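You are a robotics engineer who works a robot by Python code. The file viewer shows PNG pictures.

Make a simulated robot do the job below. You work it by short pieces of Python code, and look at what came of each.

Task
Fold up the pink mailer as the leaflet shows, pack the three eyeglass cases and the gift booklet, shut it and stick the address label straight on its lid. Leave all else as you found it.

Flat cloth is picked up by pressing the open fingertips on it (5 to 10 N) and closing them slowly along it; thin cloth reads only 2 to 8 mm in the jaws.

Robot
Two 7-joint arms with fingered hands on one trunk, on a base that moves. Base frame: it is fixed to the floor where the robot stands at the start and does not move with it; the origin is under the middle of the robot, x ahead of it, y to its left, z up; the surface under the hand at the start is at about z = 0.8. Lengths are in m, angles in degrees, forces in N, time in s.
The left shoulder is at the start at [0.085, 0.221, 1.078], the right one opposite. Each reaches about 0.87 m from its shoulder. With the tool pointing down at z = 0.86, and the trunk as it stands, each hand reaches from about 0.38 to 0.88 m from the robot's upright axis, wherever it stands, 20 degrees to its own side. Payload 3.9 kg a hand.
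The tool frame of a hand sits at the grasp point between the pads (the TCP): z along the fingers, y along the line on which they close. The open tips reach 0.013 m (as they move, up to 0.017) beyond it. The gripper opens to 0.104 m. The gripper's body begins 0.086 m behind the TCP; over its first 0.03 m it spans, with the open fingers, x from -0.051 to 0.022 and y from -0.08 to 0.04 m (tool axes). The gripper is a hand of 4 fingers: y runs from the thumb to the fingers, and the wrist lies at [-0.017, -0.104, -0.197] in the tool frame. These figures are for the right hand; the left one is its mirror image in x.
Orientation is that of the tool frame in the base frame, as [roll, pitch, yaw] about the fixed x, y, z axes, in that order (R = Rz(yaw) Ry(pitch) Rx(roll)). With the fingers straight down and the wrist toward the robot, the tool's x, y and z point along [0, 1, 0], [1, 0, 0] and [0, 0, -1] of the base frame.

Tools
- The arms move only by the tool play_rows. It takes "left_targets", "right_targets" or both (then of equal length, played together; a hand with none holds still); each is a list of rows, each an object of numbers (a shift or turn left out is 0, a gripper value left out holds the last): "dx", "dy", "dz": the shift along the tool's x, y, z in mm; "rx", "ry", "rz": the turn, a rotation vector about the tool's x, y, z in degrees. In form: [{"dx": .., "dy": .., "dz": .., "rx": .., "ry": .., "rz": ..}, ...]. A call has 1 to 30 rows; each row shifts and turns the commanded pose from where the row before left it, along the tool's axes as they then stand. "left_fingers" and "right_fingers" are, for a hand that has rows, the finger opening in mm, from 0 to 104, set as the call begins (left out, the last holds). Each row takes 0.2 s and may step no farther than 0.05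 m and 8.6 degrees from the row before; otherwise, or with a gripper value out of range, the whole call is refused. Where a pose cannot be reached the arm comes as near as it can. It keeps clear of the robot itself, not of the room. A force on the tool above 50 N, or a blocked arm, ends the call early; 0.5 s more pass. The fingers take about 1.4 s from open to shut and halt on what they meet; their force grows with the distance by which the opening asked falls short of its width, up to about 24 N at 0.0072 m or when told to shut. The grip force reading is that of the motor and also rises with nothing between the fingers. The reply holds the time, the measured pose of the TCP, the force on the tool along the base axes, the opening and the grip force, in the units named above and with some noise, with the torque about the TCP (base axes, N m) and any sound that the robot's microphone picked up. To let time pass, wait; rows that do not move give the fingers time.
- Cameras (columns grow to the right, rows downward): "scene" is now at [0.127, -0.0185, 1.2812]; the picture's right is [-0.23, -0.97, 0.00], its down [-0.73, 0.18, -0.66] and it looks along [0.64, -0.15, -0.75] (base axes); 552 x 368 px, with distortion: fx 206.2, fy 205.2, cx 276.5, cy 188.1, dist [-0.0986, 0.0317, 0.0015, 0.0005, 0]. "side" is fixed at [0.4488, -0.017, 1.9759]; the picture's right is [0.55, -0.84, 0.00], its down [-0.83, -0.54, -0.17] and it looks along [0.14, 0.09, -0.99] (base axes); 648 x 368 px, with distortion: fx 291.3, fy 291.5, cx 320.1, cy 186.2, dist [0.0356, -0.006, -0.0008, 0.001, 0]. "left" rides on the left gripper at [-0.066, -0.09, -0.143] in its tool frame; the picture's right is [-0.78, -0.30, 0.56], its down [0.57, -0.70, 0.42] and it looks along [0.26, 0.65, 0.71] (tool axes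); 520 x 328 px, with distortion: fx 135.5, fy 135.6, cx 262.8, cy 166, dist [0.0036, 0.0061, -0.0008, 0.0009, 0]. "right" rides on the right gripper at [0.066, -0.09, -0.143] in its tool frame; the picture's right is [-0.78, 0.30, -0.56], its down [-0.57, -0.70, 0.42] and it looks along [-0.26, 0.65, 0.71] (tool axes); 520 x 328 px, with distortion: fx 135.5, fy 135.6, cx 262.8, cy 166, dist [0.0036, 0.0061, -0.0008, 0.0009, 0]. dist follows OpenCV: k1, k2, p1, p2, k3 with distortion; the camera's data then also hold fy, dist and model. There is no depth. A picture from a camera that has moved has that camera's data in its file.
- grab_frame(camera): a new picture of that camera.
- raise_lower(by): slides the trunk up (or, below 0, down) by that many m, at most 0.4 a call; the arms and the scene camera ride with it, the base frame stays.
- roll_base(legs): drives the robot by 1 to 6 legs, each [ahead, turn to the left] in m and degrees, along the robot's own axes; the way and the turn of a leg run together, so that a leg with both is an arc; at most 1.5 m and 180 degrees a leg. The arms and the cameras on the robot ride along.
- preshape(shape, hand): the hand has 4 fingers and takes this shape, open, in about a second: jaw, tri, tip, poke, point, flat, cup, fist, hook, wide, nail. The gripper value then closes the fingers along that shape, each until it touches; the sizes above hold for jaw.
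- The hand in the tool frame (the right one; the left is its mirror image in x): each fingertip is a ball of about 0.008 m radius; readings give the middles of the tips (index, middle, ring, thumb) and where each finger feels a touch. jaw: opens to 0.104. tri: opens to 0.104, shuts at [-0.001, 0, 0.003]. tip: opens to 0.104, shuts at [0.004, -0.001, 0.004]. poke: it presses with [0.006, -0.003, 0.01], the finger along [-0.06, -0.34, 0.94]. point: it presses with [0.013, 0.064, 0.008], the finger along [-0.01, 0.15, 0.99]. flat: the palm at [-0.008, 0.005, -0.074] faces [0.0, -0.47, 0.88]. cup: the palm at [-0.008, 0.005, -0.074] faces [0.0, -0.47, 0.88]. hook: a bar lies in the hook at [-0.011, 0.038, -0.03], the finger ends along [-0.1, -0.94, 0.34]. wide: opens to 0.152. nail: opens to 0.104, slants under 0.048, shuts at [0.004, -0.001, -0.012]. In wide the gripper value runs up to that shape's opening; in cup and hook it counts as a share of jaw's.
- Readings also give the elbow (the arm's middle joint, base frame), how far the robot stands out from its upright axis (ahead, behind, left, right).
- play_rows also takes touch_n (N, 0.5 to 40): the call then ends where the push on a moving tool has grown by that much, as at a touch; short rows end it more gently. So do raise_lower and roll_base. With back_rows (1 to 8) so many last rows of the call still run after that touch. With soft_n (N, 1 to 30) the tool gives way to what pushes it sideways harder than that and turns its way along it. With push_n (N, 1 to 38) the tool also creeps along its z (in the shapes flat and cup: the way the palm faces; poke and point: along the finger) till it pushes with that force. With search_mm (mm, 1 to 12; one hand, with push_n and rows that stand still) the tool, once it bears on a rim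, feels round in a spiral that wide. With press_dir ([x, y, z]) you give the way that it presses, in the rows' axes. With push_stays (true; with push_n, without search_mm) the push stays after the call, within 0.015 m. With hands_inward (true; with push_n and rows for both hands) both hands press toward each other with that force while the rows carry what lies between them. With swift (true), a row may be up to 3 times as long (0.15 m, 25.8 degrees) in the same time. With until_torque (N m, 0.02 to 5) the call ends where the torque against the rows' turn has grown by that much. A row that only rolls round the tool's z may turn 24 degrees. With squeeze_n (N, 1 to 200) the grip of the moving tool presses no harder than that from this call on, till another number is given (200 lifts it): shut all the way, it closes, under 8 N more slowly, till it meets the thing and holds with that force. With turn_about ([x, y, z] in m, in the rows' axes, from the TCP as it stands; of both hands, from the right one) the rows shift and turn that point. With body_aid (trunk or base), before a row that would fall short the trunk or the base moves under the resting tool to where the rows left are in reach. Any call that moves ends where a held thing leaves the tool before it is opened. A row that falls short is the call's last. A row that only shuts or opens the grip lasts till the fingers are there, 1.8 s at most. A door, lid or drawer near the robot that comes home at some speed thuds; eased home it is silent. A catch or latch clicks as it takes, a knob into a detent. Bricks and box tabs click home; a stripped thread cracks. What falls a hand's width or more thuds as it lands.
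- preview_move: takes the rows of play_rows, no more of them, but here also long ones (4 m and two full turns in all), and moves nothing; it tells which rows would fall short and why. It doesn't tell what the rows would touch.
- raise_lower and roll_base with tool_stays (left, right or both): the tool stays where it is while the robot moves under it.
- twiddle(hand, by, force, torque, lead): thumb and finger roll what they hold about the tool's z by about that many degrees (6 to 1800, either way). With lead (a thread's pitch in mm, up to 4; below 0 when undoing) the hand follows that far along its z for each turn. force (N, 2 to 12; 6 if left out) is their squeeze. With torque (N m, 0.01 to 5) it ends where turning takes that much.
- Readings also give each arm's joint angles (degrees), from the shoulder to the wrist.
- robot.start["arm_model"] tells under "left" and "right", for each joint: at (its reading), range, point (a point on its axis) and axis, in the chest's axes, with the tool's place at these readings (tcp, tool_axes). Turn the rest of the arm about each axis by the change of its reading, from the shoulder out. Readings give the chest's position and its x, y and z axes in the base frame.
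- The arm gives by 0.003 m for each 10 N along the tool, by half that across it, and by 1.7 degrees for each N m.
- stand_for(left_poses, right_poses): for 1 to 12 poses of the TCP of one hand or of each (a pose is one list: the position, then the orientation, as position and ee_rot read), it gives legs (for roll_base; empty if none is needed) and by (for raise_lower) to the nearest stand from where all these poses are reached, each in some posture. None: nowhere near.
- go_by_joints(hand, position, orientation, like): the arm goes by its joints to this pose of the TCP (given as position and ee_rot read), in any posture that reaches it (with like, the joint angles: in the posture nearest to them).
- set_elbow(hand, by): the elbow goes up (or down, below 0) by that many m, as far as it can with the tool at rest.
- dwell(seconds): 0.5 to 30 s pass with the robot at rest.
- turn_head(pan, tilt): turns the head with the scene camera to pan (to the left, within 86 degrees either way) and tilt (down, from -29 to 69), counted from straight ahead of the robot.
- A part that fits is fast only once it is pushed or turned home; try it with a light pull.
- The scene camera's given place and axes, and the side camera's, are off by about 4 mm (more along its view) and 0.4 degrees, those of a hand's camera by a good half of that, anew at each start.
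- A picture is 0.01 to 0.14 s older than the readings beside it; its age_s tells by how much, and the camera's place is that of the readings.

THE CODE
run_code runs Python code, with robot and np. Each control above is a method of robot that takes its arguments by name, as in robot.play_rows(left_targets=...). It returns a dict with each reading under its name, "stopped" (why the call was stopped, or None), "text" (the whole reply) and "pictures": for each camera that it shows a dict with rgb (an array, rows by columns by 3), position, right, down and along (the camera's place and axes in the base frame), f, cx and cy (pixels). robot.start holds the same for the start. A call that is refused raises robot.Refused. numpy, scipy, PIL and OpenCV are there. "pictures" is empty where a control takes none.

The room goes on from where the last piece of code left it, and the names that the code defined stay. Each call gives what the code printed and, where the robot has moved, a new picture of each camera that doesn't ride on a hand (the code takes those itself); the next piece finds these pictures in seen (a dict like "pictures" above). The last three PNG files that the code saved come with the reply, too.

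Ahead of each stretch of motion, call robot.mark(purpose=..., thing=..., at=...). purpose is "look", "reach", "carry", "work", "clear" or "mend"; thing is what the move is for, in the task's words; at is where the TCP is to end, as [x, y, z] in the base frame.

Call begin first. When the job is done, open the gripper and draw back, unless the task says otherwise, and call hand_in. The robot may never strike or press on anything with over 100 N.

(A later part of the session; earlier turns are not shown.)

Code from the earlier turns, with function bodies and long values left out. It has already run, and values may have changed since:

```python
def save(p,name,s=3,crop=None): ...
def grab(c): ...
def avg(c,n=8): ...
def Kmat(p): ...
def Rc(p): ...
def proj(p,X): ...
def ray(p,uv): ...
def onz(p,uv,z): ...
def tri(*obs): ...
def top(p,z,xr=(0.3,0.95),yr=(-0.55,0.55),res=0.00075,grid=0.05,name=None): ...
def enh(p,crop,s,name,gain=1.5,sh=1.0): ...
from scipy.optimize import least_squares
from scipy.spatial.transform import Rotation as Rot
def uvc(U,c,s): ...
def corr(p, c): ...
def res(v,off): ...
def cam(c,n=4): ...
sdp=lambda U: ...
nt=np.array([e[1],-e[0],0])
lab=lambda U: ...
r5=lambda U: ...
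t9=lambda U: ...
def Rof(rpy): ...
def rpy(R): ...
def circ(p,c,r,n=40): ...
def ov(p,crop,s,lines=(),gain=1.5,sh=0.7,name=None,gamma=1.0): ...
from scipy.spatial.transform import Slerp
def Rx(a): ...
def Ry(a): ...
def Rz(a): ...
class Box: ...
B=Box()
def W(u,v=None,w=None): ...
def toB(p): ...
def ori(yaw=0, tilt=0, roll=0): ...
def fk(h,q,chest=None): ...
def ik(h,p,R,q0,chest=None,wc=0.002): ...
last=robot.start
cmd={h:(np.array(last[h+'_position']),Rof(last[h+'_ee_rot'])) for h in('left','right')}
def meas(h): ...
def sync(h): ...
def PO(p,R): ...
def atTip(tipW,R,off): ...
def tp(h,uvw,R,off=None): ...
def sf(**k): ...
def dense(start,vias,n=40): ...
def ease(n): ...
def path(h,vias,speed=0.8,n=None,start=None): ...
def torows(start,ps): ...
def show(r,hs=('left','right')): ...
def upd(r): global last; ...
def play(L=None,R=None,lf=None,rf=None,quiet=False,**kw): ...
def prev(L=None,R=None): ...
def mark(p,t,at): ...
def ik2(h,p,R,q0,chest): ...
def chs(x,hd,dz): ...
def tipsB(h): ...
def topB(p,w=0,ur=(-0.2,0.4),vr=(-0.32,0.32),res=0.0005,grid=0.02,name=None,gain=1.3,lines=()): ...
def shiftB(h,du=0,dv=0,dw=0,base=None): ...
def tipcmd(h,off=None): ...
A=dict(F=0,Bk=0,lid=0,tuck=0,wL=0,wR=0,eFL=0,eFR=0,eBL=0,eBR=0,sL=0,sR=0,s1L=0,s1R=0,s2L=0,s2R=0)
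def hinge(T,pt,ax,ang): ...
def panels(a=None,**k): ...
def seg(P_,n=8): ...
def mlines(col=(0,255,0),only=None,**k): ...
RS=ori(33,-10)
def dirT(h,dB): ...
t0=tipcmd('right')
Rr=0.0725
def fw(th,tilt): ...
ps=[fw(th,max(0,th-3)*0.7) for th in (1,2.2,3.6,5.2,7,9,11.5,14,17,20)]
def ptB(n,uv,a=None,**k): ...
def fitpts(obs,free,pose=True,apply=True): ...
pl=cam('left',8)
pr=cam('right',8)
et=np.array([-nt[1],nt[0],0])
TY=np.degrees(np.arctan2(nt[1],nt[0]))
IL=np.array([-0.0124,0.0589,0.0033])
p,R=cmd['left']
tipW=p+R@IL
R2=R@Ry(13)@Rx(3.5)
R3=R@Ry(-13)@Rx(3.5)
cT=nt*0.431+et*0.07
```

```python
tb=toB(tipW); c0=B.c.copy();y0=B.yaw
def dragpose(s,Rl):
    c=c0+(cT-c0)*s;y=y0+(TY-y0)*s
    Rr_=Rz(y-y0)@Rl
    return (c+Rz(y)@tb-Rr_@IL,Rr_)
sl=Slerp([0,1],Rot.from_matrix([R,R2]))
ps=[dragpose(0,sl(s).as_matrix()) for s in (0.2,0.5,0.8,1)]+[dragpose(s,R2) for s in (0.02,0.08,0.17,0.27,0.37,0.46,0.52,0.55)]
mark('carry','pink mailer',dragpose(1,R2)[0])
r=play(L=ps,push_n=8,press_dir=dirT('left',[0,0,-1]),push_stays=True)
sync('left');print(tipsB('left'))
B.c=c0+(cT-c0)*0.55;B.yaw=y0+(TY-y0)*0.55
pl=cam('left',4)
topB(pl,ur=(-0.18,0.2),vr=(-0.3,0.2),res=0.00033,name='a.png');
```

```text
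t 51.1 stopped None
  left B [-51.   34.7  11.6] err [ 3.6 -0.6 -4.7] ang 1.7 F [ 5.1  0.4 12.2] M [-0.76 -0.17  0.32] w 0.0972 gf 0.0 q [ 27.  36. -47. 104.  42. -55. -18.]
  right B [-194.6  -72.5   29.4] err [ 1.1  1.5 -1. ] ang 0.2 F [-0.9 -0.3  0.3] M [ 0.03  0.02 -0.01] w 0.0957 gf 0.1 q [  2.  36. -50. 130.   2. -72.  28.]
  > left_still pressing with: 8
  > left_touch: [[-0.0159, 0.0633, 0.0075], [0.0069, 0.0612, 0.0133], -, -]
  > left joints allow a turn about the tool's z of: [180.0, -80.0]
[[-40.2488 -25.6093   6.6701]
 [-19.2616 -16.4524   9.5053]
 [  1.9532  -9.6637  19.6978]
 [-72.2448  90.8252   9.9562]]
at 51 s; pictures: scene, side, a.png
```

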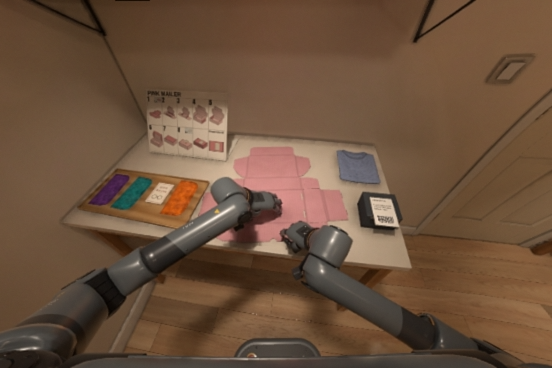

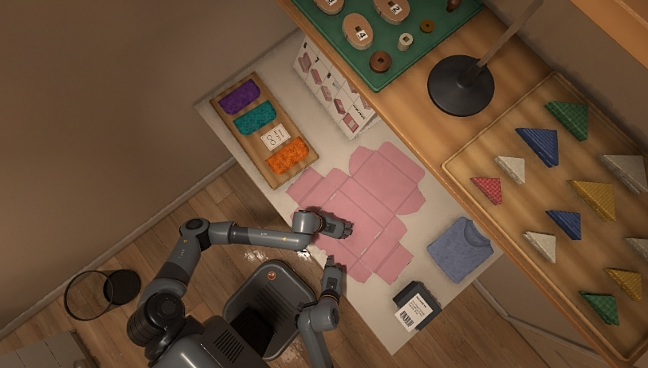

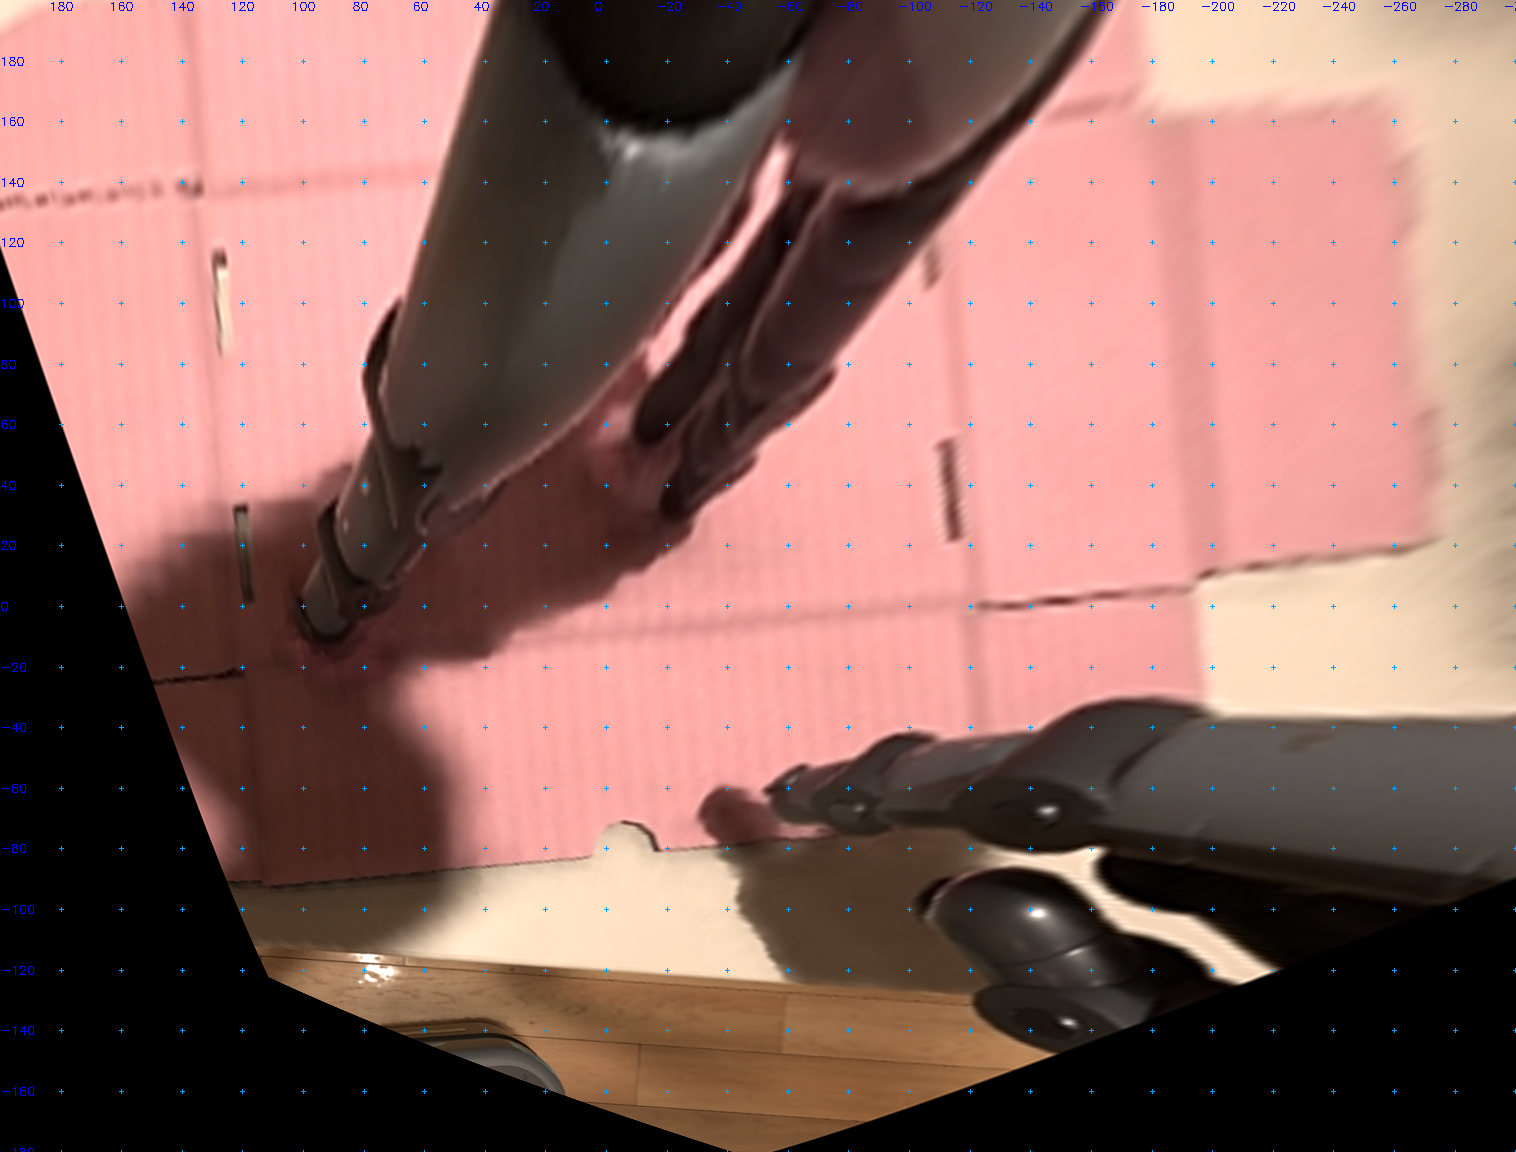

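```python
print(toB(W(0.037,-0.113,0)),[ (W(*q,0)-c0)@Rz(y0) for q in [(0.0385,-0.1135),(0.017,0.1195),(0.101,0.127)]])
B.c=c0.copy();B.yaw=y0
RF=ori(-75,0)
FT=np.array([0.011,0.105,-0.019])
e=(atTip(W(0.035,-0.005,0.045),RF,FT),RF)
mark('mend','pink mailer',e[0])
r=play(L=path('left',[shiftB('left',0.005,0.005,0.02),e],speed=0.6),quiet=True)
r=upd(robot.preshape(shape='flat',hand='left'))
r=play(L=path('left',[shiftB('left',0,0,-0.02)],speed=0.3))
print(last['left_fingertips'],tipsB('left'))
```

```text
[ 0.037 -0.113  0.   ] [array([-0.0434, -0.1152,  0.    ]), array([-0.0445,  0.1188,  0.    ]), array([0.0399, 0.1189, 0.    ])]
t 54.4 stopped None
  left B [-6.7 96.6 -0.8] err [-3.9  3.  -6.8] ang 2.0 F [0.1 0.3 0.7] M [0.03 0.03 0.  ] w 0.0 gf 0.0 q [ 38.  36. -42.  83.  74. -63. -42.]
  right B [-194.3  -73.1   28.9] err [ 1.4  0.8 -1.5] ang 0.2 F [-0.3 -0.1 -0.2] M [-0.02 -0.    0.  ] w 0.0957 gf 0.0 q [  2.  36. -50. 130.   2. -72.  28.]
  > left joints allow a turn about the tool's z of: [60.0, -190.0]
[[-0.0161, 0.0924, -0.0202], [0.0104, 0.1049, -0.0188], [0.0391, 0.0975, -0.0228], [-0.0426, 0.055, -0.0471]] [[  0.7793   2.467   16.3815]
 [ 29.528   -3.0414  14.4753]
 [ 55.5545  11.0974  18.6182]
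 [-33.8256  31.2922  44.599 ]]
at 54 s; pictures: scene, side
```

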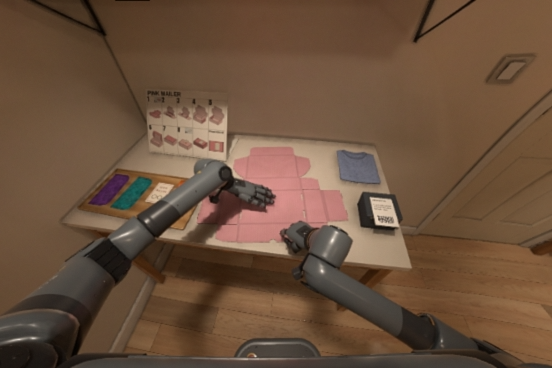

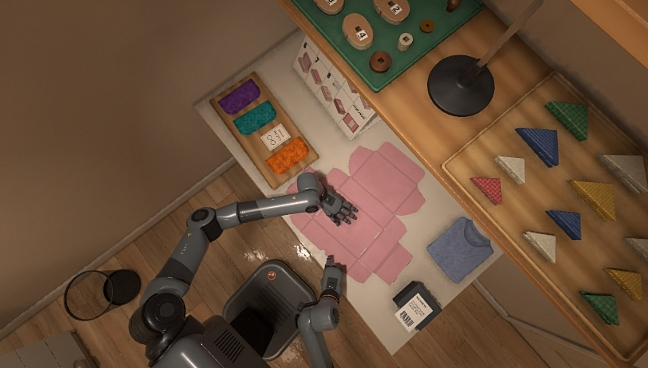

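```python
sync('left')
mark('carry','pink mailer',shiftB('left',-0.125,0,-0.008)[0])
r=play(L=[shiftB('left',0,0,-0.004),shiftB('left',0,0,-0.007)]+[shiftB('left',0,0,-0.008)]*3,push_n=9,press_dir=dirT('left',[0,0,-1]),push_stays=True)
sync('left');print(tipsB('left'))
p0,R0=cmd['left'];pb=toB(p0)
def dragpose(s):
    c=c0+(cT-c0)*s;y=y0+(TY-y0)*s
    return (c+Rz(y)@pb,Rz(y-y0)@R0)
ps=[dragpose(s) for s in (0.03,0.09,0.17,0.27,0.37,0.45,0.5)]
r=play(L=ps,push_n=9,press_dir=dirT('left',[0,0,-1]),push_stays=True)
sync('left')
B.c=c0+(cT-c0)*0.5;B.yaw=y0+(TY-y0)*0.5;print(tipsB('left'))
pl=cam('left',4)
topB(pl,ur=(-0.18,0.2),vr=(-0.3,0.2),res=0.00033,name='a.png');
```

```text
t 55.9 stopped None
  left B [ -5.1  96.6 -16. ] err [ 1.6  0.  -7.2] ang 1.3 F [-0.7  2.9  4.8] M [-0.61 -0.24  0.  ] w 0.0957 gf 0.1 q [ 37.  35. -42.  81.  75. -61. -45.]
  right B [-195.9  -72.4   29.2] err [-0.2  1.6 -1.2] ang 0.2 F [ 0.4 -0.4  0.1] M [0.01 0.   0.02] w 0.0957 gf 0.0 q [  2.  36. -50. 130.   2. -72.  28.]
  > left_mean force: [-0.2, 2.69, 6.18]
  > left_still pressing with: 9
  > left_touch: [-, [0.0106, 0.1077, -0.0174], -, -]
  > right_mean force: [-0.01, 0.25, -0.32]
  > left joints allow a turn about the tool's z of: [50.0, -190.0]
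[[  2.3855  -0.142   10.3005]
 [ 31.6999  -6.2232   4.6626]
 [ 57.2273  12.2383   7.084 ]
 [-32.3263  30.7263  30.2047]]
t 57.8 stopped None
  left B [-61.2  96.7 -16.3] err [ 1.5 -1.1 -0.3] ang 1.1 F [2.9 0.3 8.9] M [-0.99 -0.23  0.36] w 0.0957 gf 0.1 q [ 29.  40. -41.  94.  74. -62. -43.]
  right B [-195.7  -72.5   29.1] err [-0.   1.4 -1.3] ang 0.2 F [ 0.2 -0.2 -0.2] M [-0.01  0.04  0.01] w 0.0957 gf 0.1 q [  2.  36. -50. 130.   2. -72.  28.]
  > left_still pressing with: 9
  > left_touch: [-, [0.0107, 0.1073, -0.0155], [0.0392, 0.0961, -0.0158], -]
  > left joints allow a turn about the tool's z of: [150.0, -120.0]
[[  4.377   -1.8099   8.9667]
 [ 34.8432  -4.5955   4.9536]
 [ 58.9411  13.6025   5.9653]
 [-29.949   30.0341  30.7717]]
at 58 s; pictures: scene, side, a.png
```

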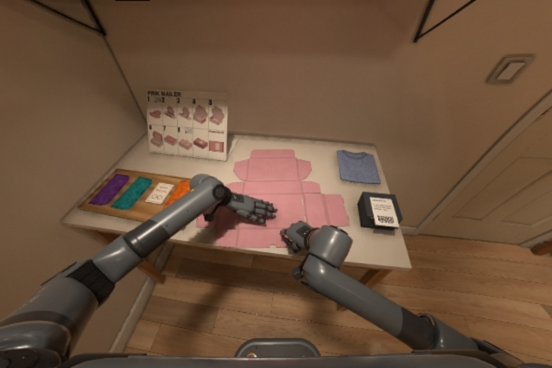

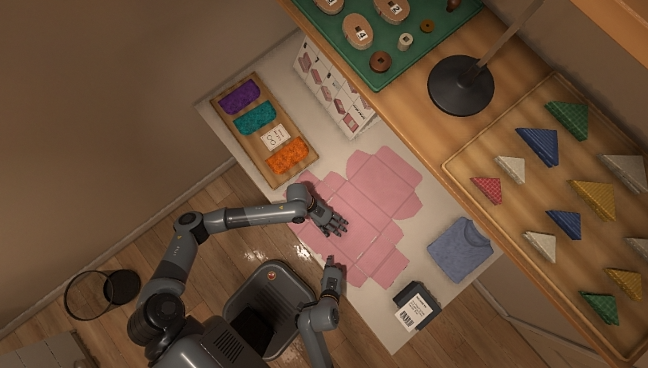

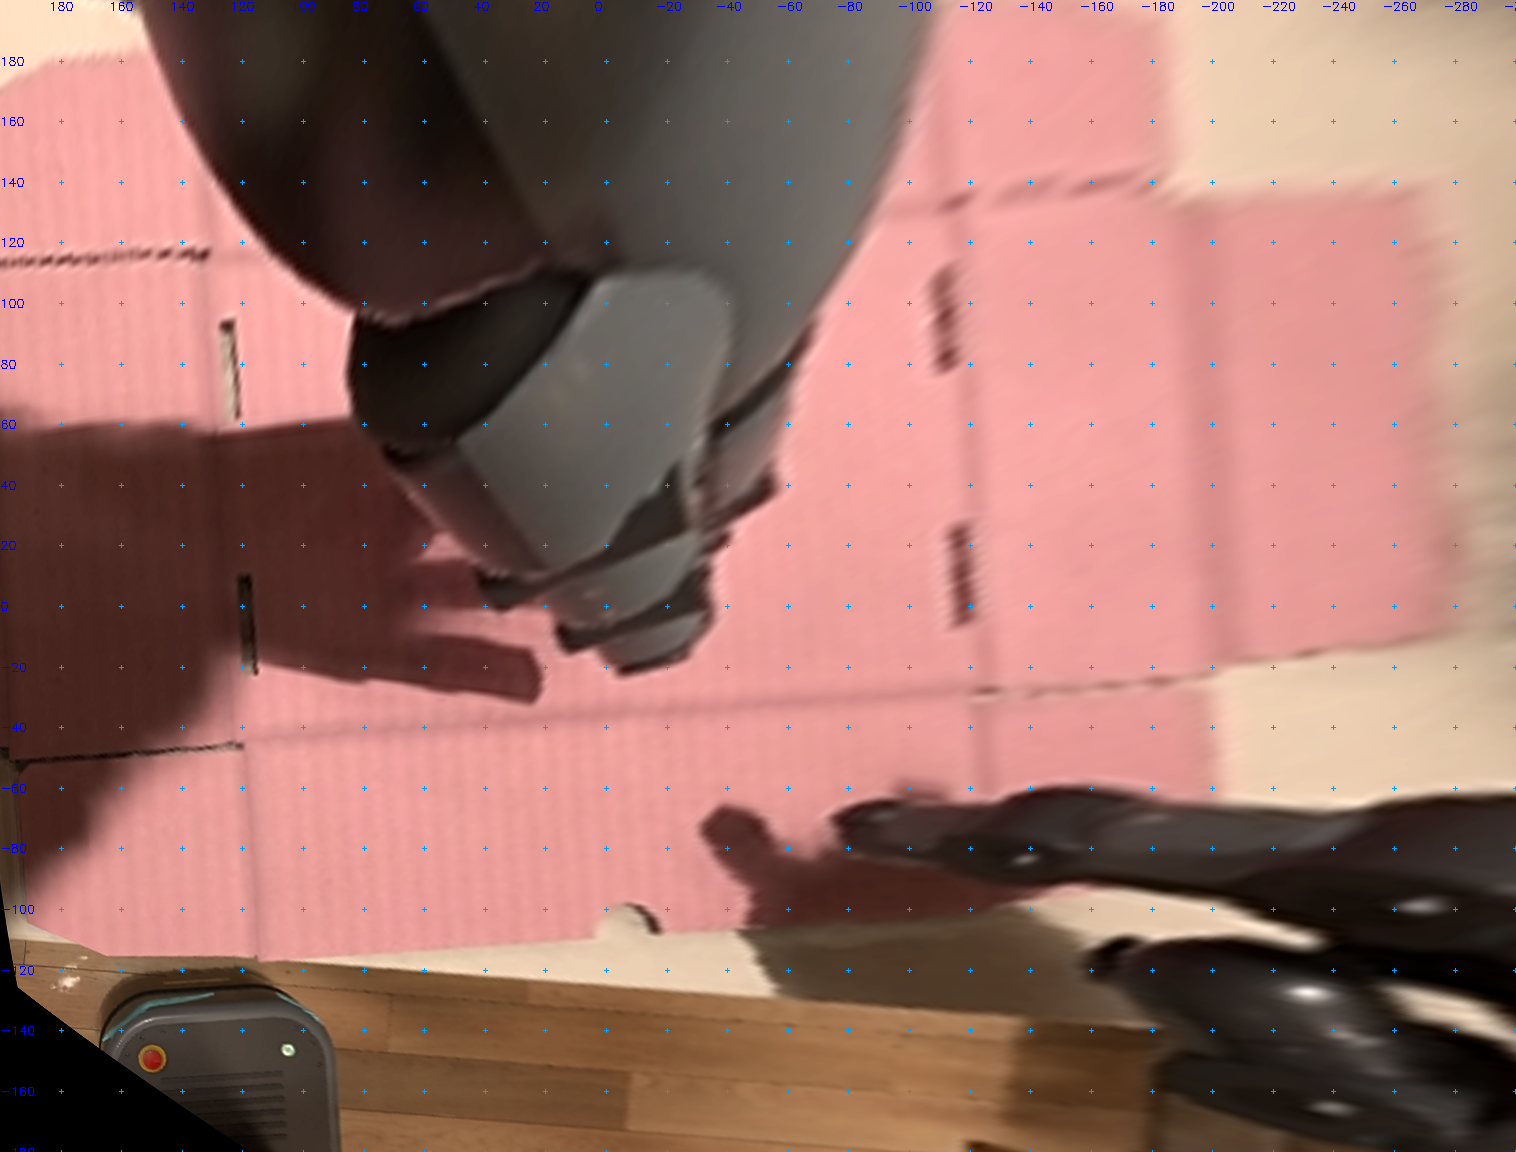

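```python
# true pose from the slots
def setpose(Lb=None,Lf=None,Rb=None,Rf=None):
    ref=[(42,116.5),(-42,116.5),(42,-116.5),(-42,-116.5)];a=[];b=[]
    for q,r_ in zip((Lb,Lf,Rb,Rf),ref):
        if q is not None: a.append(r_);b.append(q)
    a=np.array(a,float);b=np.array(b,float);am=a.mean(0);bm=b.mean(0)
    H=(a-am).T@(b-bm);th=np.arctan2(H[0,1]-H[1,0],H[0,0]+H[1,1])
    t=bm-Rz(np.degrees(th))[:2,:2]@am
    B.c=W(t[0]/1000,t[1]/1000,0);B.yaw+=np.degrees(th);print('shift',t,np.degrees(th),'now',B.c,B.yaw,'n',B.c@nt,'t',B.c@et)
setpose((78.5,124),(-6,118.5),(95,-111.5),(10,-117))
c0=B.c.copy();y0=B.yaw
r=play(L=[cmd['left']]*4,push_n=18,press_dir=dirT('left',[0,0,-1]),push_stays=True,quiet=True)
sync('left');p0,R0=cmd['left'];pb=toB(p0);print(tipsB('left'))
ps=[dragpose(s) for s in (0.02,0.07,0.14,0.22,0.3,0.38,0.44,0.47)]
r=play(L=ps,push_n=18,press_dir=dirT('left',[0,0,-1]),push_stays=True)
sync('left')
B.c=c0+(cT-c0)*0.47;B.yaw=y0+(TY-y0)*0.47;print(tipsB('left'))
pl=cam('left',4)
topB(pl,ur=(-0.18,0.2),vr=(-0.3,0.2),res=0.00033,name='a.png');
```

```text
shift [44.375  3.5  ] 3.9203880604648687 now [ 0.5405 -0.0803  0.803 ] -9.05557542716027 n 0.5396254201321153 t 0.08628004156775486
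[[-39.7415  -2.9641   7.1118]
 [ -9.4998  -7.8499   3.4221]
 [ 15.4856   6.453    5.4468]
 [-72.0299  31.5202  27.9943]]
t 61.2 stopped None
  left B [-83.6  94.5 -20.6] err [ 2.3 -2.3 -0.5] ang 1.1 F [ 8.3 -0.9 16.8] M [-1.85 -0.28  0.74] w 0.0957 gf 0.0 q [ 23.  44. -40. 103.  74. -60. -45.]
  right B [-174.3  -75.9   29.2] err [-0.3  1.1 -1.2] ang 0.2 F [0.6 0.6 0.2] M [ 0.   -0.03 -0.03] w 0.0957 gf 0.0 q [  2.  36. -50. 130.   2. -72.  28.]
  > left_still pressing with: 18
  > left_touch: [-, [0.0113, 0.108, -0.0161], -, -]
  > left joints allow a turn about the tool's z of: [160.0, -130.0]
[[-36.3931  -4.7737   7.652 ]
 [ -6.0624  -9.3365   4.2937]
 [ 18.7318   5.2842   6.3969]
 [-69.2816  29.5402  27.8681]]
at 61 s; pictures: scene, side, a.png
```

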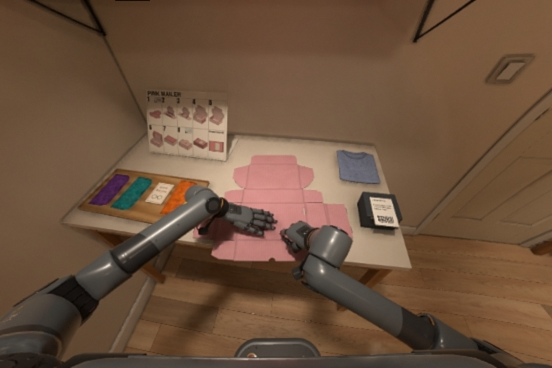

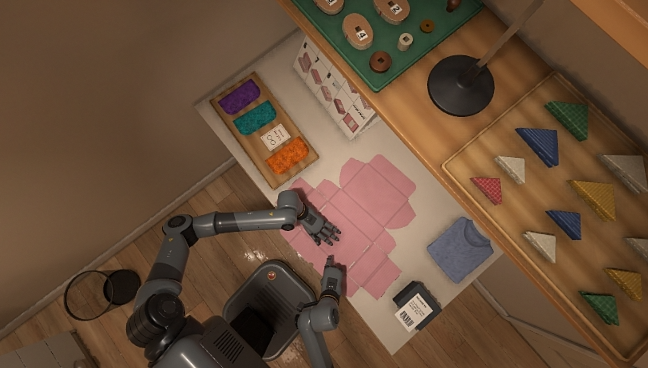

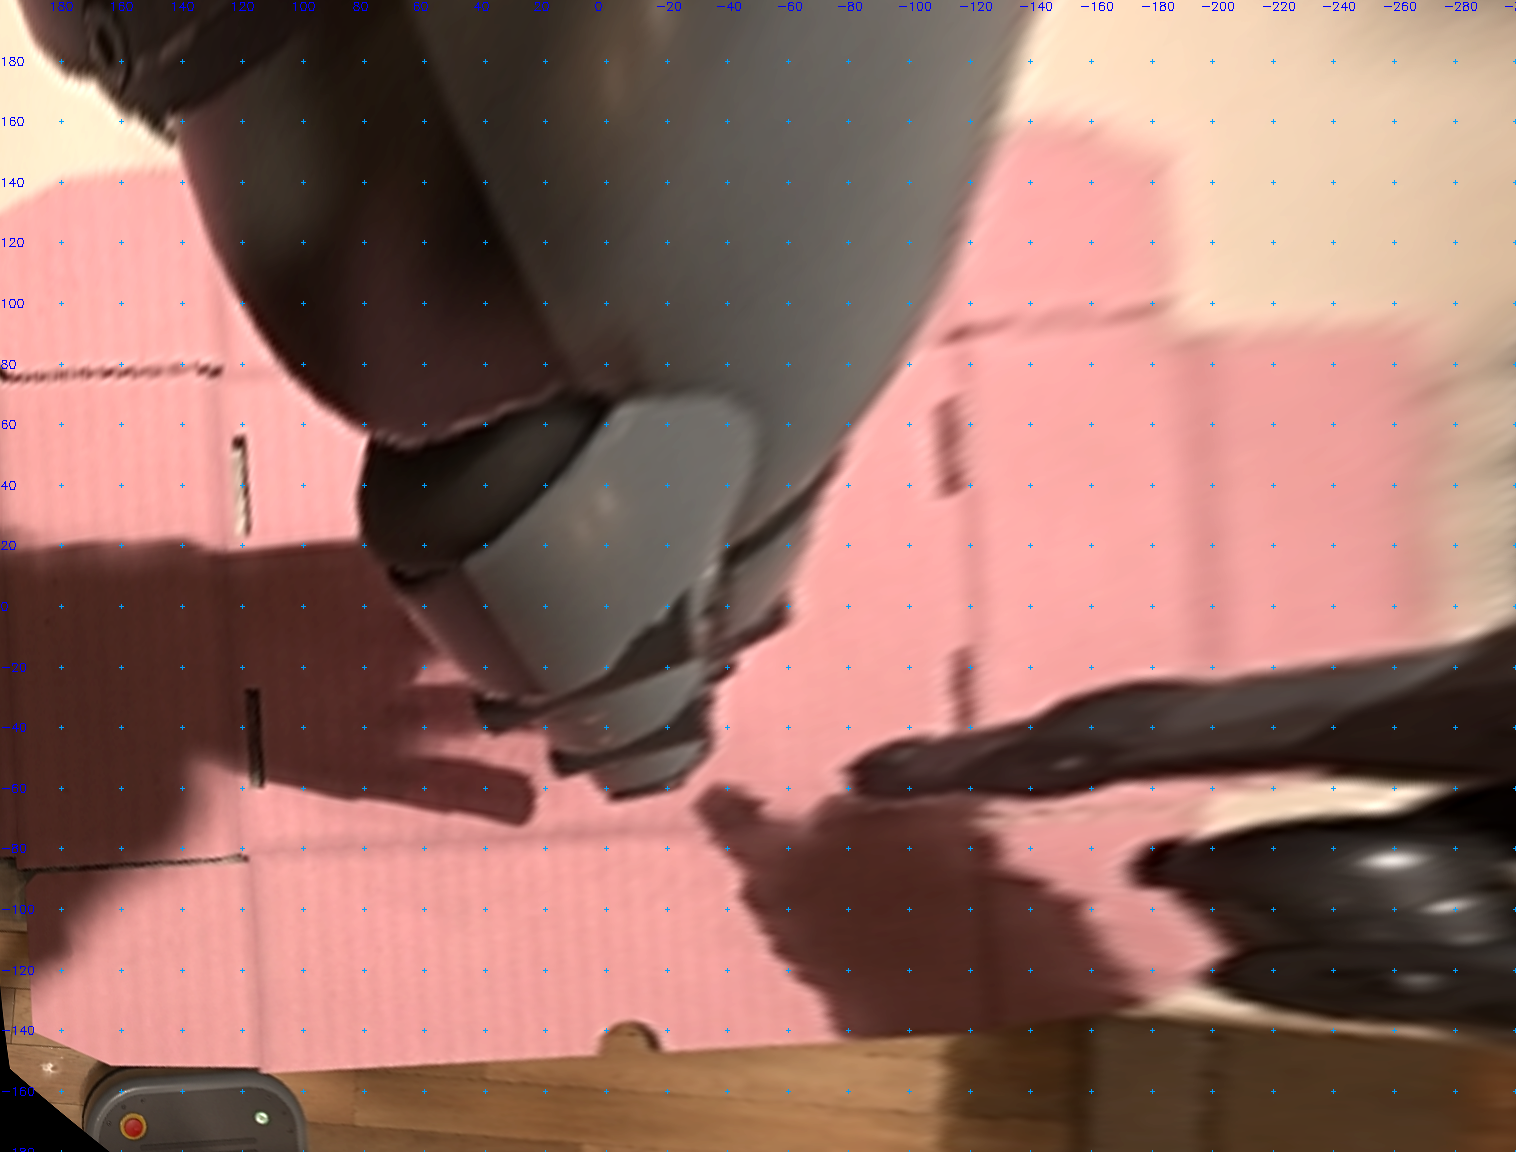

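```python
setpose((40,120.5),(-43.5,116),(52.5,-113),(-30,-117.5))
def uedge(v): 
    a=W(0,v,0)@nt; return (0.374-a)/((Rz(B.yaw)[:,0])@nt)
print([uedge(v) for v in(-0.24,-0.06,0,0.24)],tipsB('left'),tipsB('right'))
RS=ori(32,22)
def arcF(th,rho,s_,R_,v=-0.06):
    a=np.radians(th); return tp('right',(-0.079-rho*np.cos(a)-s_*np.sin(a),v,-0.001+rho*np.sin(a)-s_*np.cos(a)),R_)
pre=path('right',[tp('right',(-0.14,-0.055,0.032),ori(32,12)),tp('right',(-0.172,-0.06,0.008),RS),tp('right',(-0.162,-0.06,-0.018),RS)],speed=0.6)
arc=[arcF(0,0.075,0.017,RS),arcF(5,0.072,0.017,RS),arcF(12,0.0705,0.0165,RS),arcF(21,0.069,0.016,RS),arcF(32,0.066,0.014,RS),arcF(45,0.062,0.012,RS)]+[arcF(t,0.057,0.0105,ori(32,22-(t-45)*0.2)) for t in(60,75,88,98,105)]
print(len(pre),len(arc));prev(R=pre+arc);
```

```text
shift [4.75 1.5 ] 3.1771674891860733 now [ 0.4945 -0.0718  0.803 ] -9.863413751718882 n 0.49318934576076057 t 0.08049597340043767
[np.float64(-0.1525907357607108), np.float64(-0.12834687425193117), np.float64(-0.12026558708233799), np.float64(-0.0879404384039652)] [[-41.4276  -3.9837   7.652 ]
 [-11.3964 -10.2206   4.2937]
 [ 14.17     3.0035   6.3969]
 [-72.3637  32.1002  27.8681]] [[ -79.7717  -34.1558   26.9814]
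 [-130.1711  -86.4723   86.3573]
 [-122.535  -102.8701   93.1847]
 [-112.5959  -43.6045   52.9316]]
7 11
every row is in reach
right fingertips at the last pose, as now bent (base frame): [[0.411, -0.117, 0.859], [0.347, -0.169, 0.902], [0.351, -0.188, 0.907], [0.375, -0.126, 0.879]]
at 61 s; pictures: scene, side
```

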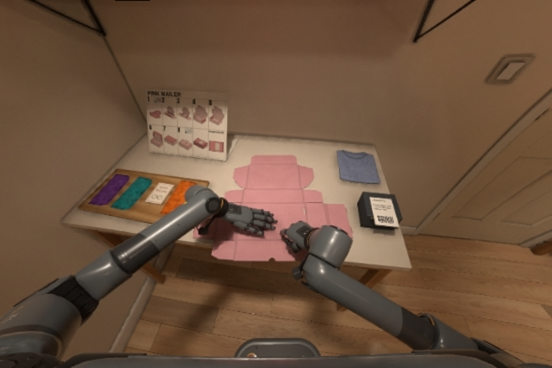

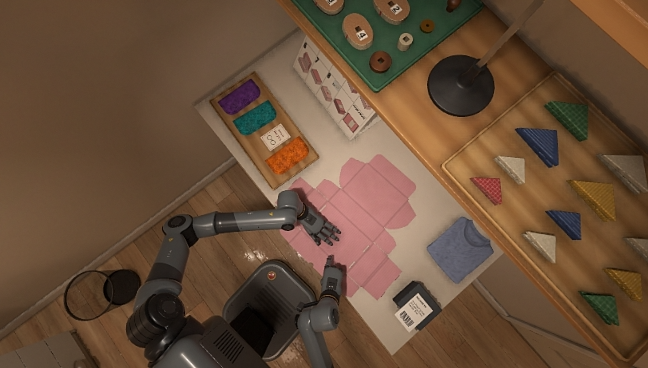

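```python
sync('left');sync('right')
Lp=path('left',[shiftB('left',0.003,0,0.022),shiftB('left',0.055,0.005,0.022)],n=len(pre))
mark('reach','pink mailer',pre[-1][0])
r=play(L=Lp,R=pre); sync('left');print(tipsB('left'))
dw=0.006-tipsB('left')[1][2]/1000
r=play(L=[shiftB('left',0,0,dw*0.6),shiftB('left',0,0,dw)]+[shiftB('left',0,0,dw-0.002)]*3,push_n=8,press_dir=dirT('left',[0,0,-1]),push_stays=True)
sync('left');print(tipsB('left'),tipsB('right')[0])
```

```text
t 63.9 stopped None
  left B [ 11.2 101.9  -8.4] err [-5.7  4.  -9.8] ang 3.7 F [-0.8  1.   2.1] M [-0.25 -0.05  0.  ] w 0.0957 gf 0.1 q [ 32.  40. -41.  91.  78. -66. -49.]
  right B [-203.5 -100.9  -42.8] err [ 0.9  1.  -1.3] ang 0.4 F [-0.2  0.2  0.7] M [-0.   -0.04 -0.04] w 0.0 gf 0.0 q [-34.  36. -40. 122. -26. -16.  34.]
  > left_touch: [-, [0.0109, 0.1043, -0.0112], -, -]
  > left joints allow a turn about the tool's z of: [140.0, -180.0]
  > right joints allow a turn about the tool's z of: [30.0, -200.0]
[[  5.8218   3.7984  15.0024]
 [ 35.513   -0.5907   6.4573]
 [ 61.5458   9.322   12.5902]
 [-23.5375  39.6288  37.8497]]
t 65.4 stopped None
  left B [ 11.5 101.4 -16.5] err [ 0.3 -0.5 -5.6] ang 0.3 F [-0.6  0.4  2.8] M [-0.29 -0.07  0.01] w 0.0957 gf 0.0 q [ 32.  40. -41.  90.  77. -65. -49.]
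  right B [-203.3 -101.2  -42.8] err [ 1.2  0.7 -1.3] ang 0.5 F [-0.1 -0.2 -0.1] M [-0.03 -0.01  0.01] w 0.0 gf 0.1 q [-34.  36. -40. 122. -26. -16.  34.]
  > left_mean force: [-0.21, 0.32, 2.5]
  > left_still pressing with: 8
  > left_touch: [-, [0.0112, 0.1078, -0.018], [0.0393, 0.0979, -0.0176], -]
  > right_mean force: [0.2, 0.41, -0.02]
  > left joints allow a turn about the tool's z of: [140.0, -170.0]
[[  6.3253   3.216    6.4268]
 [ 36.7309  -4.5675   4.4074]
 [ 63.1343   8.1682   4.3787]
 [-23.0394  38.8825  29.5221]] [-160.2199  -59.2227  -19.2646]
at 65 s; pictures: scene, side
```

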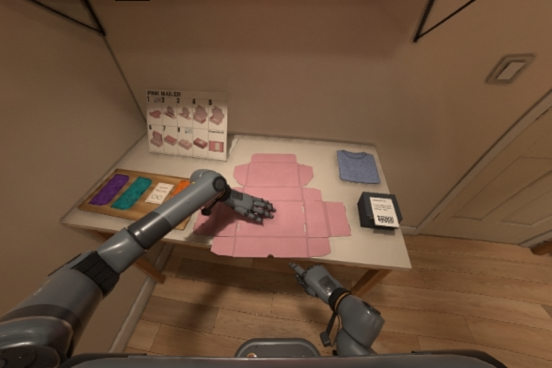

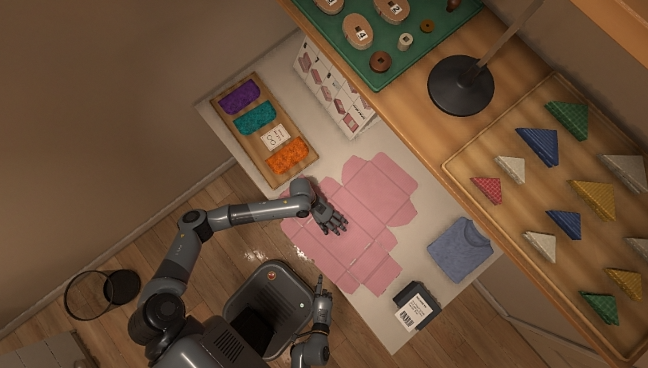

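```python
pl=cam('left',4)
topB(pl,ur=(-0.18,0.2),vr=(-0.3,0.2),res=0.0005,name='a.png');
mark('work','pink mailer',arc[-1][0])
r=play(R=arc[:6]+[arc[5]]*2)
print(tipsB('right')[0])
pl=cam('left',4)
ov(pl,(260,0,520,328),4,mlines(F=45),name='b.png',gain=1.2,gamma=0.8);
```

```text
t 67.5 stopped None
  left B [ 12.5  99.5 -13.6] err [ 1.  -1.9  2.9] ang 1.4 F [0.8 0.2 9.1] M [-0.87 -0.16  0.13] w 0.0957 gf 0.0 q [ 32.  40. -41.  90.  78. -65. -50.]
  right B [-173.6 -102.5   10. ] err [ 0.2 -0.6 -0.8] ang 0.5 F [0.5 0.3 0.3] M [-0.04 -0.01  0.  ] w 0.0962 gf 0.0 q [-27.  42. -42. 130. -19. -26.  35.]
  > left_mean force: [0.82, 0.72, 8.37]
  > left_still pressing with: 8
  > left_touch: [-, [0.0116, 0.1063, -0.015], -, -]
  > right_mean force: [0.19, -0.14, -0.02]
  > right joints allow a turn about the tool's z of: [40.0, -210.0]
[-130.7161  -60.4956   33.7185]
at 67 s; pictures: scene, side, a.png, b.png
```

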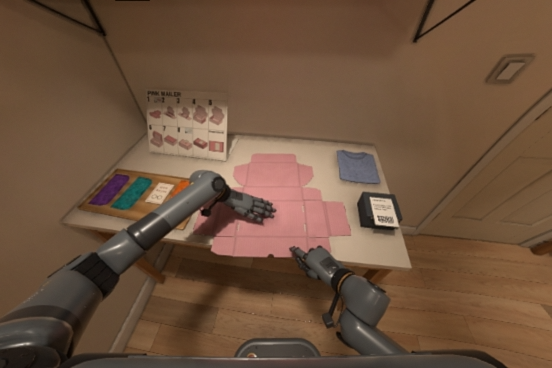

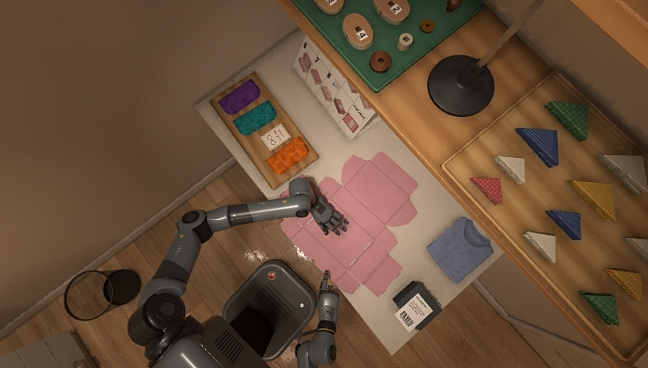

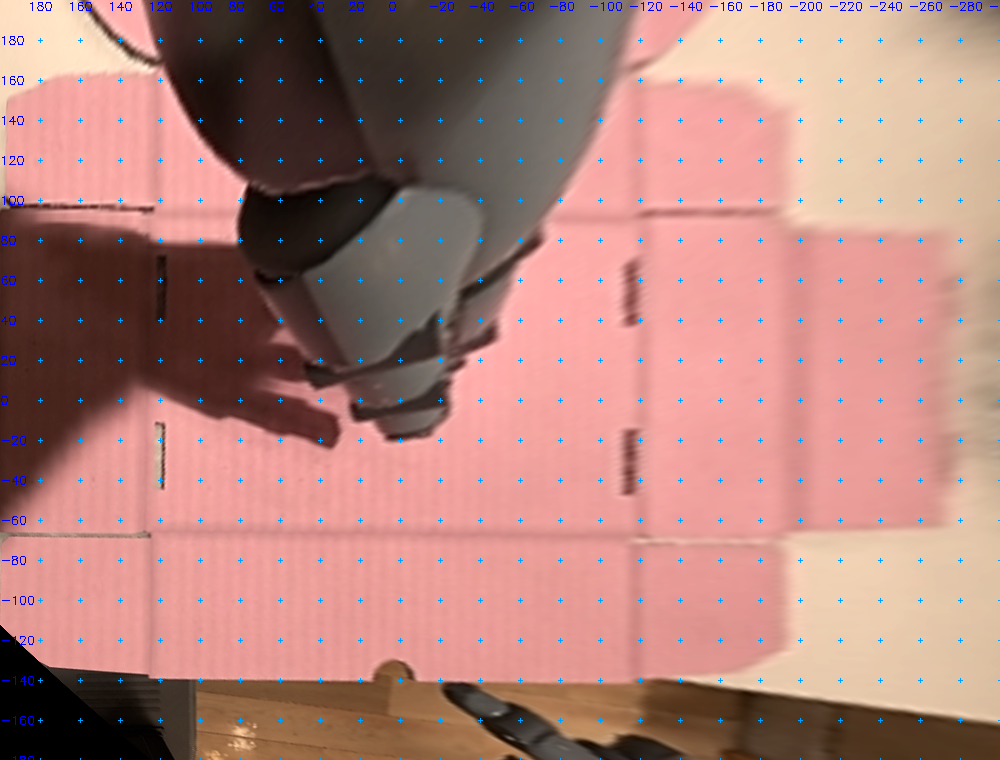

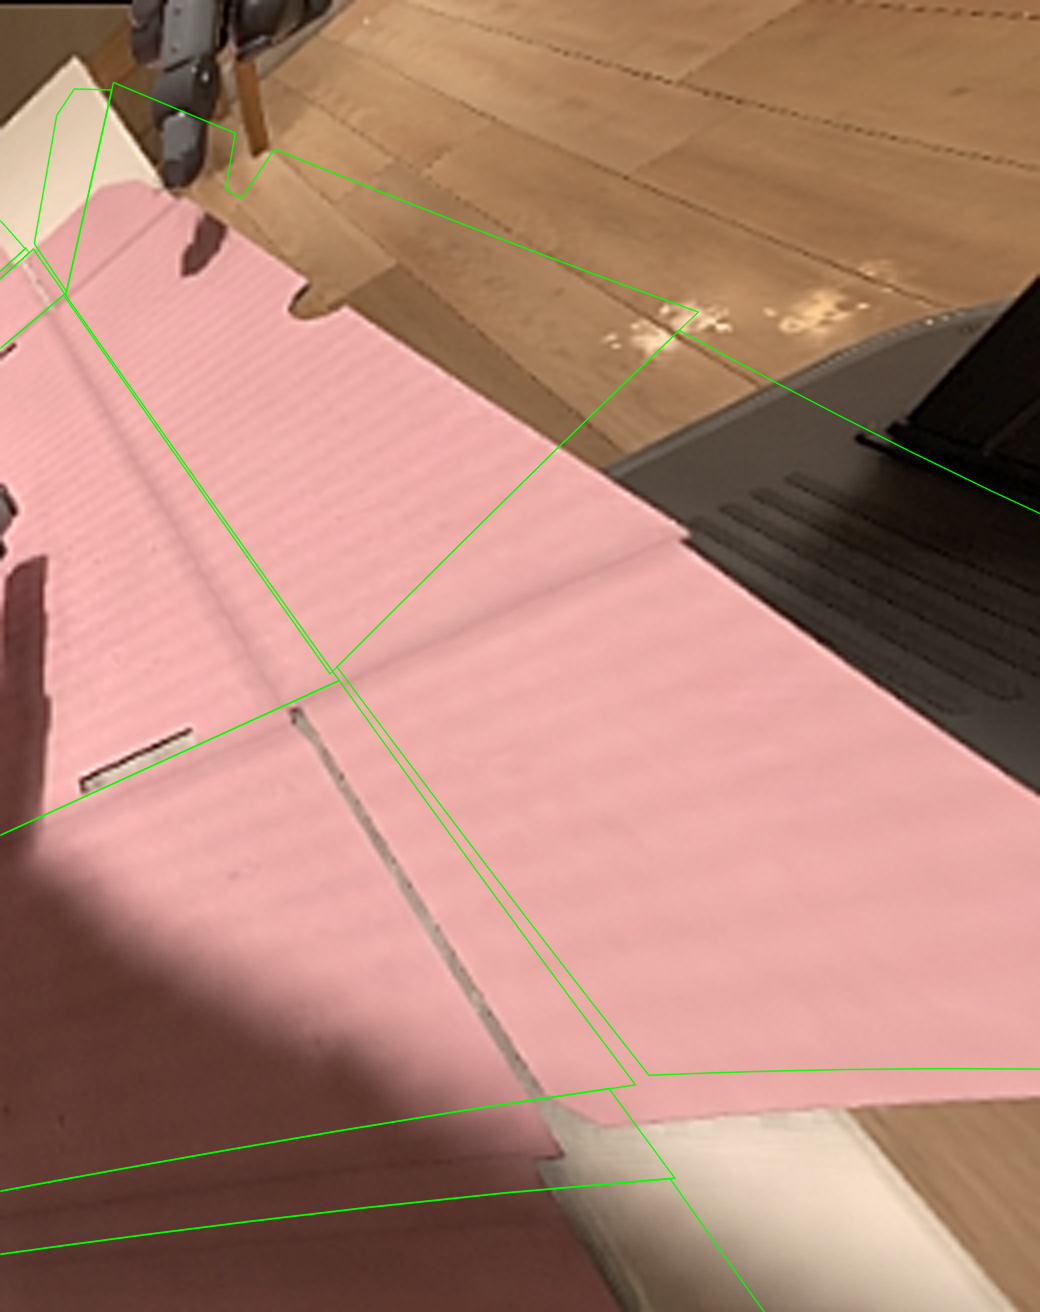

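```python
setpose((56,119.5),(-27.5,120),(54,-115),(-30,-114.5))
V=-0.026
pre=path('right',[tp('right',(-0.168,-0.04,0.012),RS),tp('right',(-0.163,V,-0.014),RS)],speed=0.5)
arc=[arcF(*q,RS,V) for q in [(0,0.076,0.014),(4,0.0735,0.015),(11,0.0715,0.016),(20,0.069,0.016),(32,0.066,0.014),(45,0.062,0.012)]]
mark('mend','pink mailer',arc[-1][0])
r=play(R=pre+arc+[arc[-1]]*2)
print(tipsB('right')[0])
pl=cam('left',4)
ov(pl,(260,0,520,328),4,mlines(F=45),name='b.png',gain=1.2,gamma=0.8);
```

```text
shift [13.125  2.5  ] -0.5260415501622392 now [ 0.5079 -0.0716  0.803 ] -10.38945530188112 n 0.5058631847863505 t 0.0847255631386313
t 70.3 stopped None
  left B [  0.5  96.4 -12.2] err [ 3.1 -2.5  4.3] ang 1.8 F [ 4.4 -0.5  8.5] M [-0.91 -0.19  0.55] w 0.0957 gf 0.0 q [ 32.  40. -40.  90.  78. -64. -49.]
  right B [-174.9  -68.1    9.8] err [-1.4  0.1 -1. ] ang 0.6 F [-6.6 -2.2 -1.5] M [ 0.   -0.13  0.11] w 0.0 gf 0.0 q [-23.  36. -46. 128. -20. -31.  33.]
  > left_mean force: [5.63, -1.09, 9.1]
  > left_still pressing with: 8
  > left_touch: [-, [0.011, 0.106, -0.0134], -, -]
  > right_mean force: [-6.89, -0.64, -1.61]
  > right_touch: [[0.0106, 0.0671, -0.0128], -, -, -]
  > right joints allow a turn about the tool's z of: [40.0, -110.0]
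[-132.4757  -25.5061   33.3939]
at 70 s; pictures: scene, side, b.png
```

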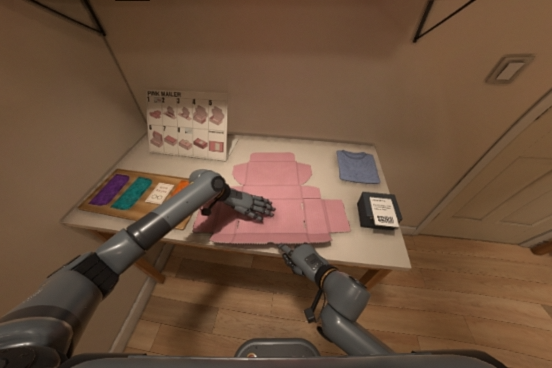

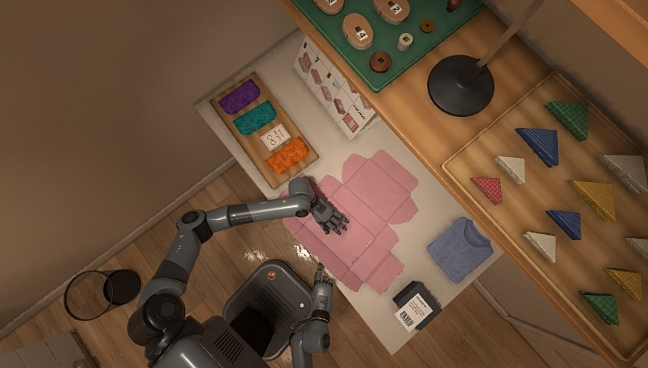

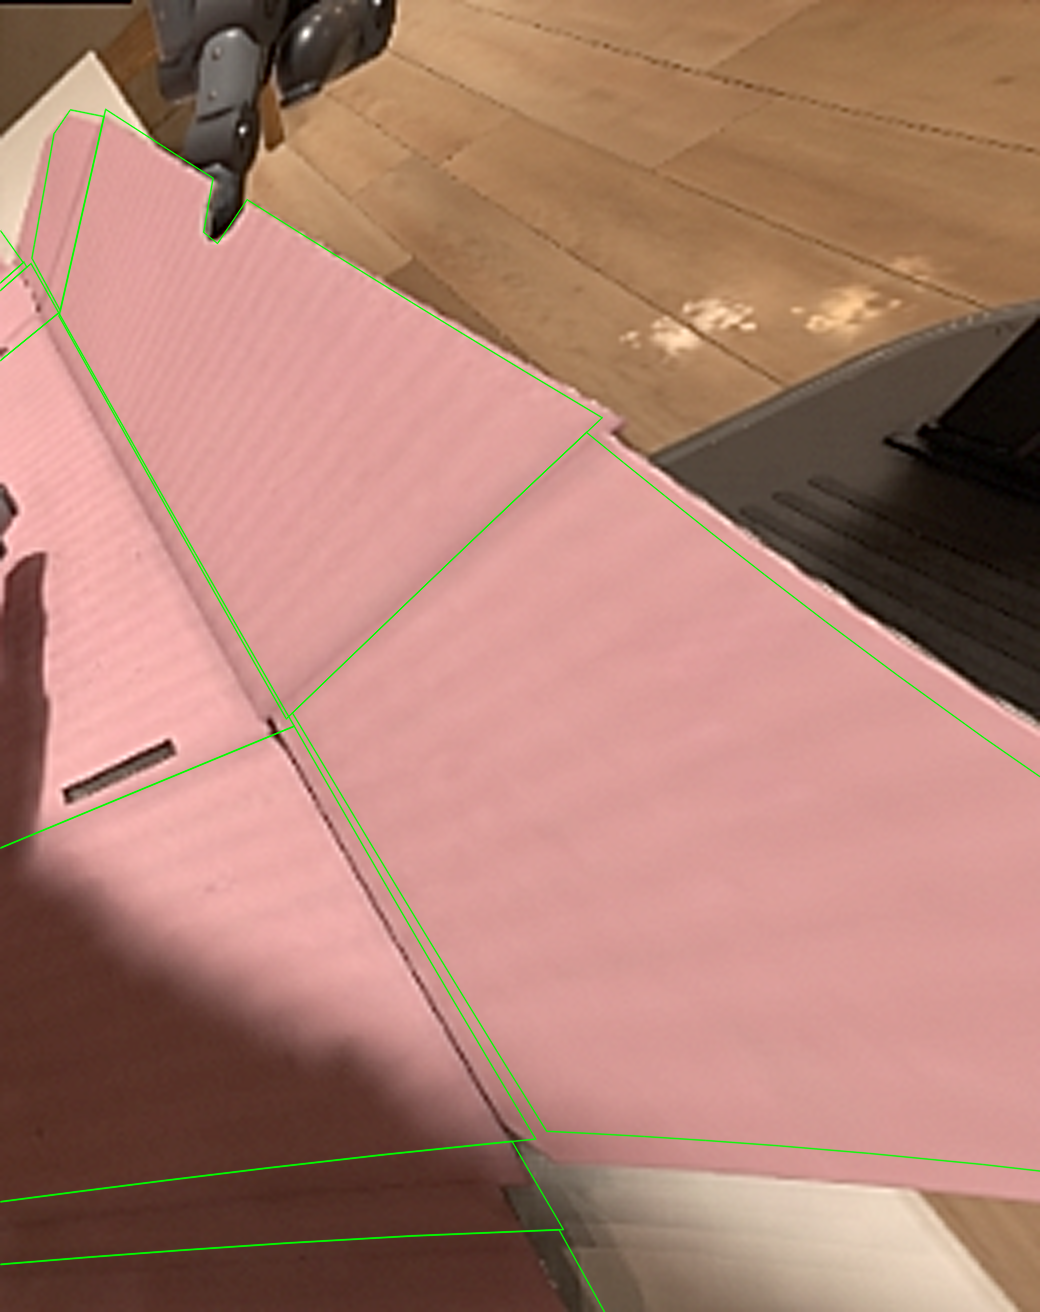

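```python
sync('left')
r=play(L=[cmd['left']]*4,push_n=16,press_dir=dirT('left',[0,0,-1]),push_stays=True,quiet=True)
B.c=W(0.003,0,0)
arc=[arcF(t,0.061,0.0105,ori(32,22-(t-45)*0.2),V) for t in(52,62,74,86,96,104,108)]
mark('work','pink mailer',arc[-1][0])
r=play(R=arc+[arc[-1]]*2)
print(tipsB('right')[0])
pl=cam('left',4)
ov(pl,(260,0,520,328),4,mlines(F=108),name='a.png',gain=1.2,gamma=0.8);
```

```text
t 73.9 stopped None
  left B [ -3.3  98.1 -18.3] err [-0.8  1.7 -6.1] ang 1.4 F [ 3.6  2.1 14.7] M [-1.61 -0.34  0.41] w 0.0957 gf 0.0 q [ 31.  39. -40.  89.  79. -63. -51.]
  right B [-117.3  -71.2   51.3] err [-1.5 -1.3  1.3] ang 0.5 F [-2.9  0.1 -0.7] M [ 0.02 -0.03  0.15] w 0.0001 gf 0.1 q [  0.  38. -46. 130.   5. -59.  30.]
  > left_mean force: [4.13, 1.72, 15.06]
  > left_still pressing with: 16
  > left_touch: [-, [0.0113, 0.1064, -0.015], -, -]
  > right_mean force: [-4.07, 0.17, -0.8]
  > right_touch: [[0.0088, 0.071, 0.0049], -, -, -]
  > right joints allow a turn about the tool's z of: [80.0, -300.0]
[-70.6139 -26.4408  61.4578]
at 74 s; pictures: scene, side, a.png
```

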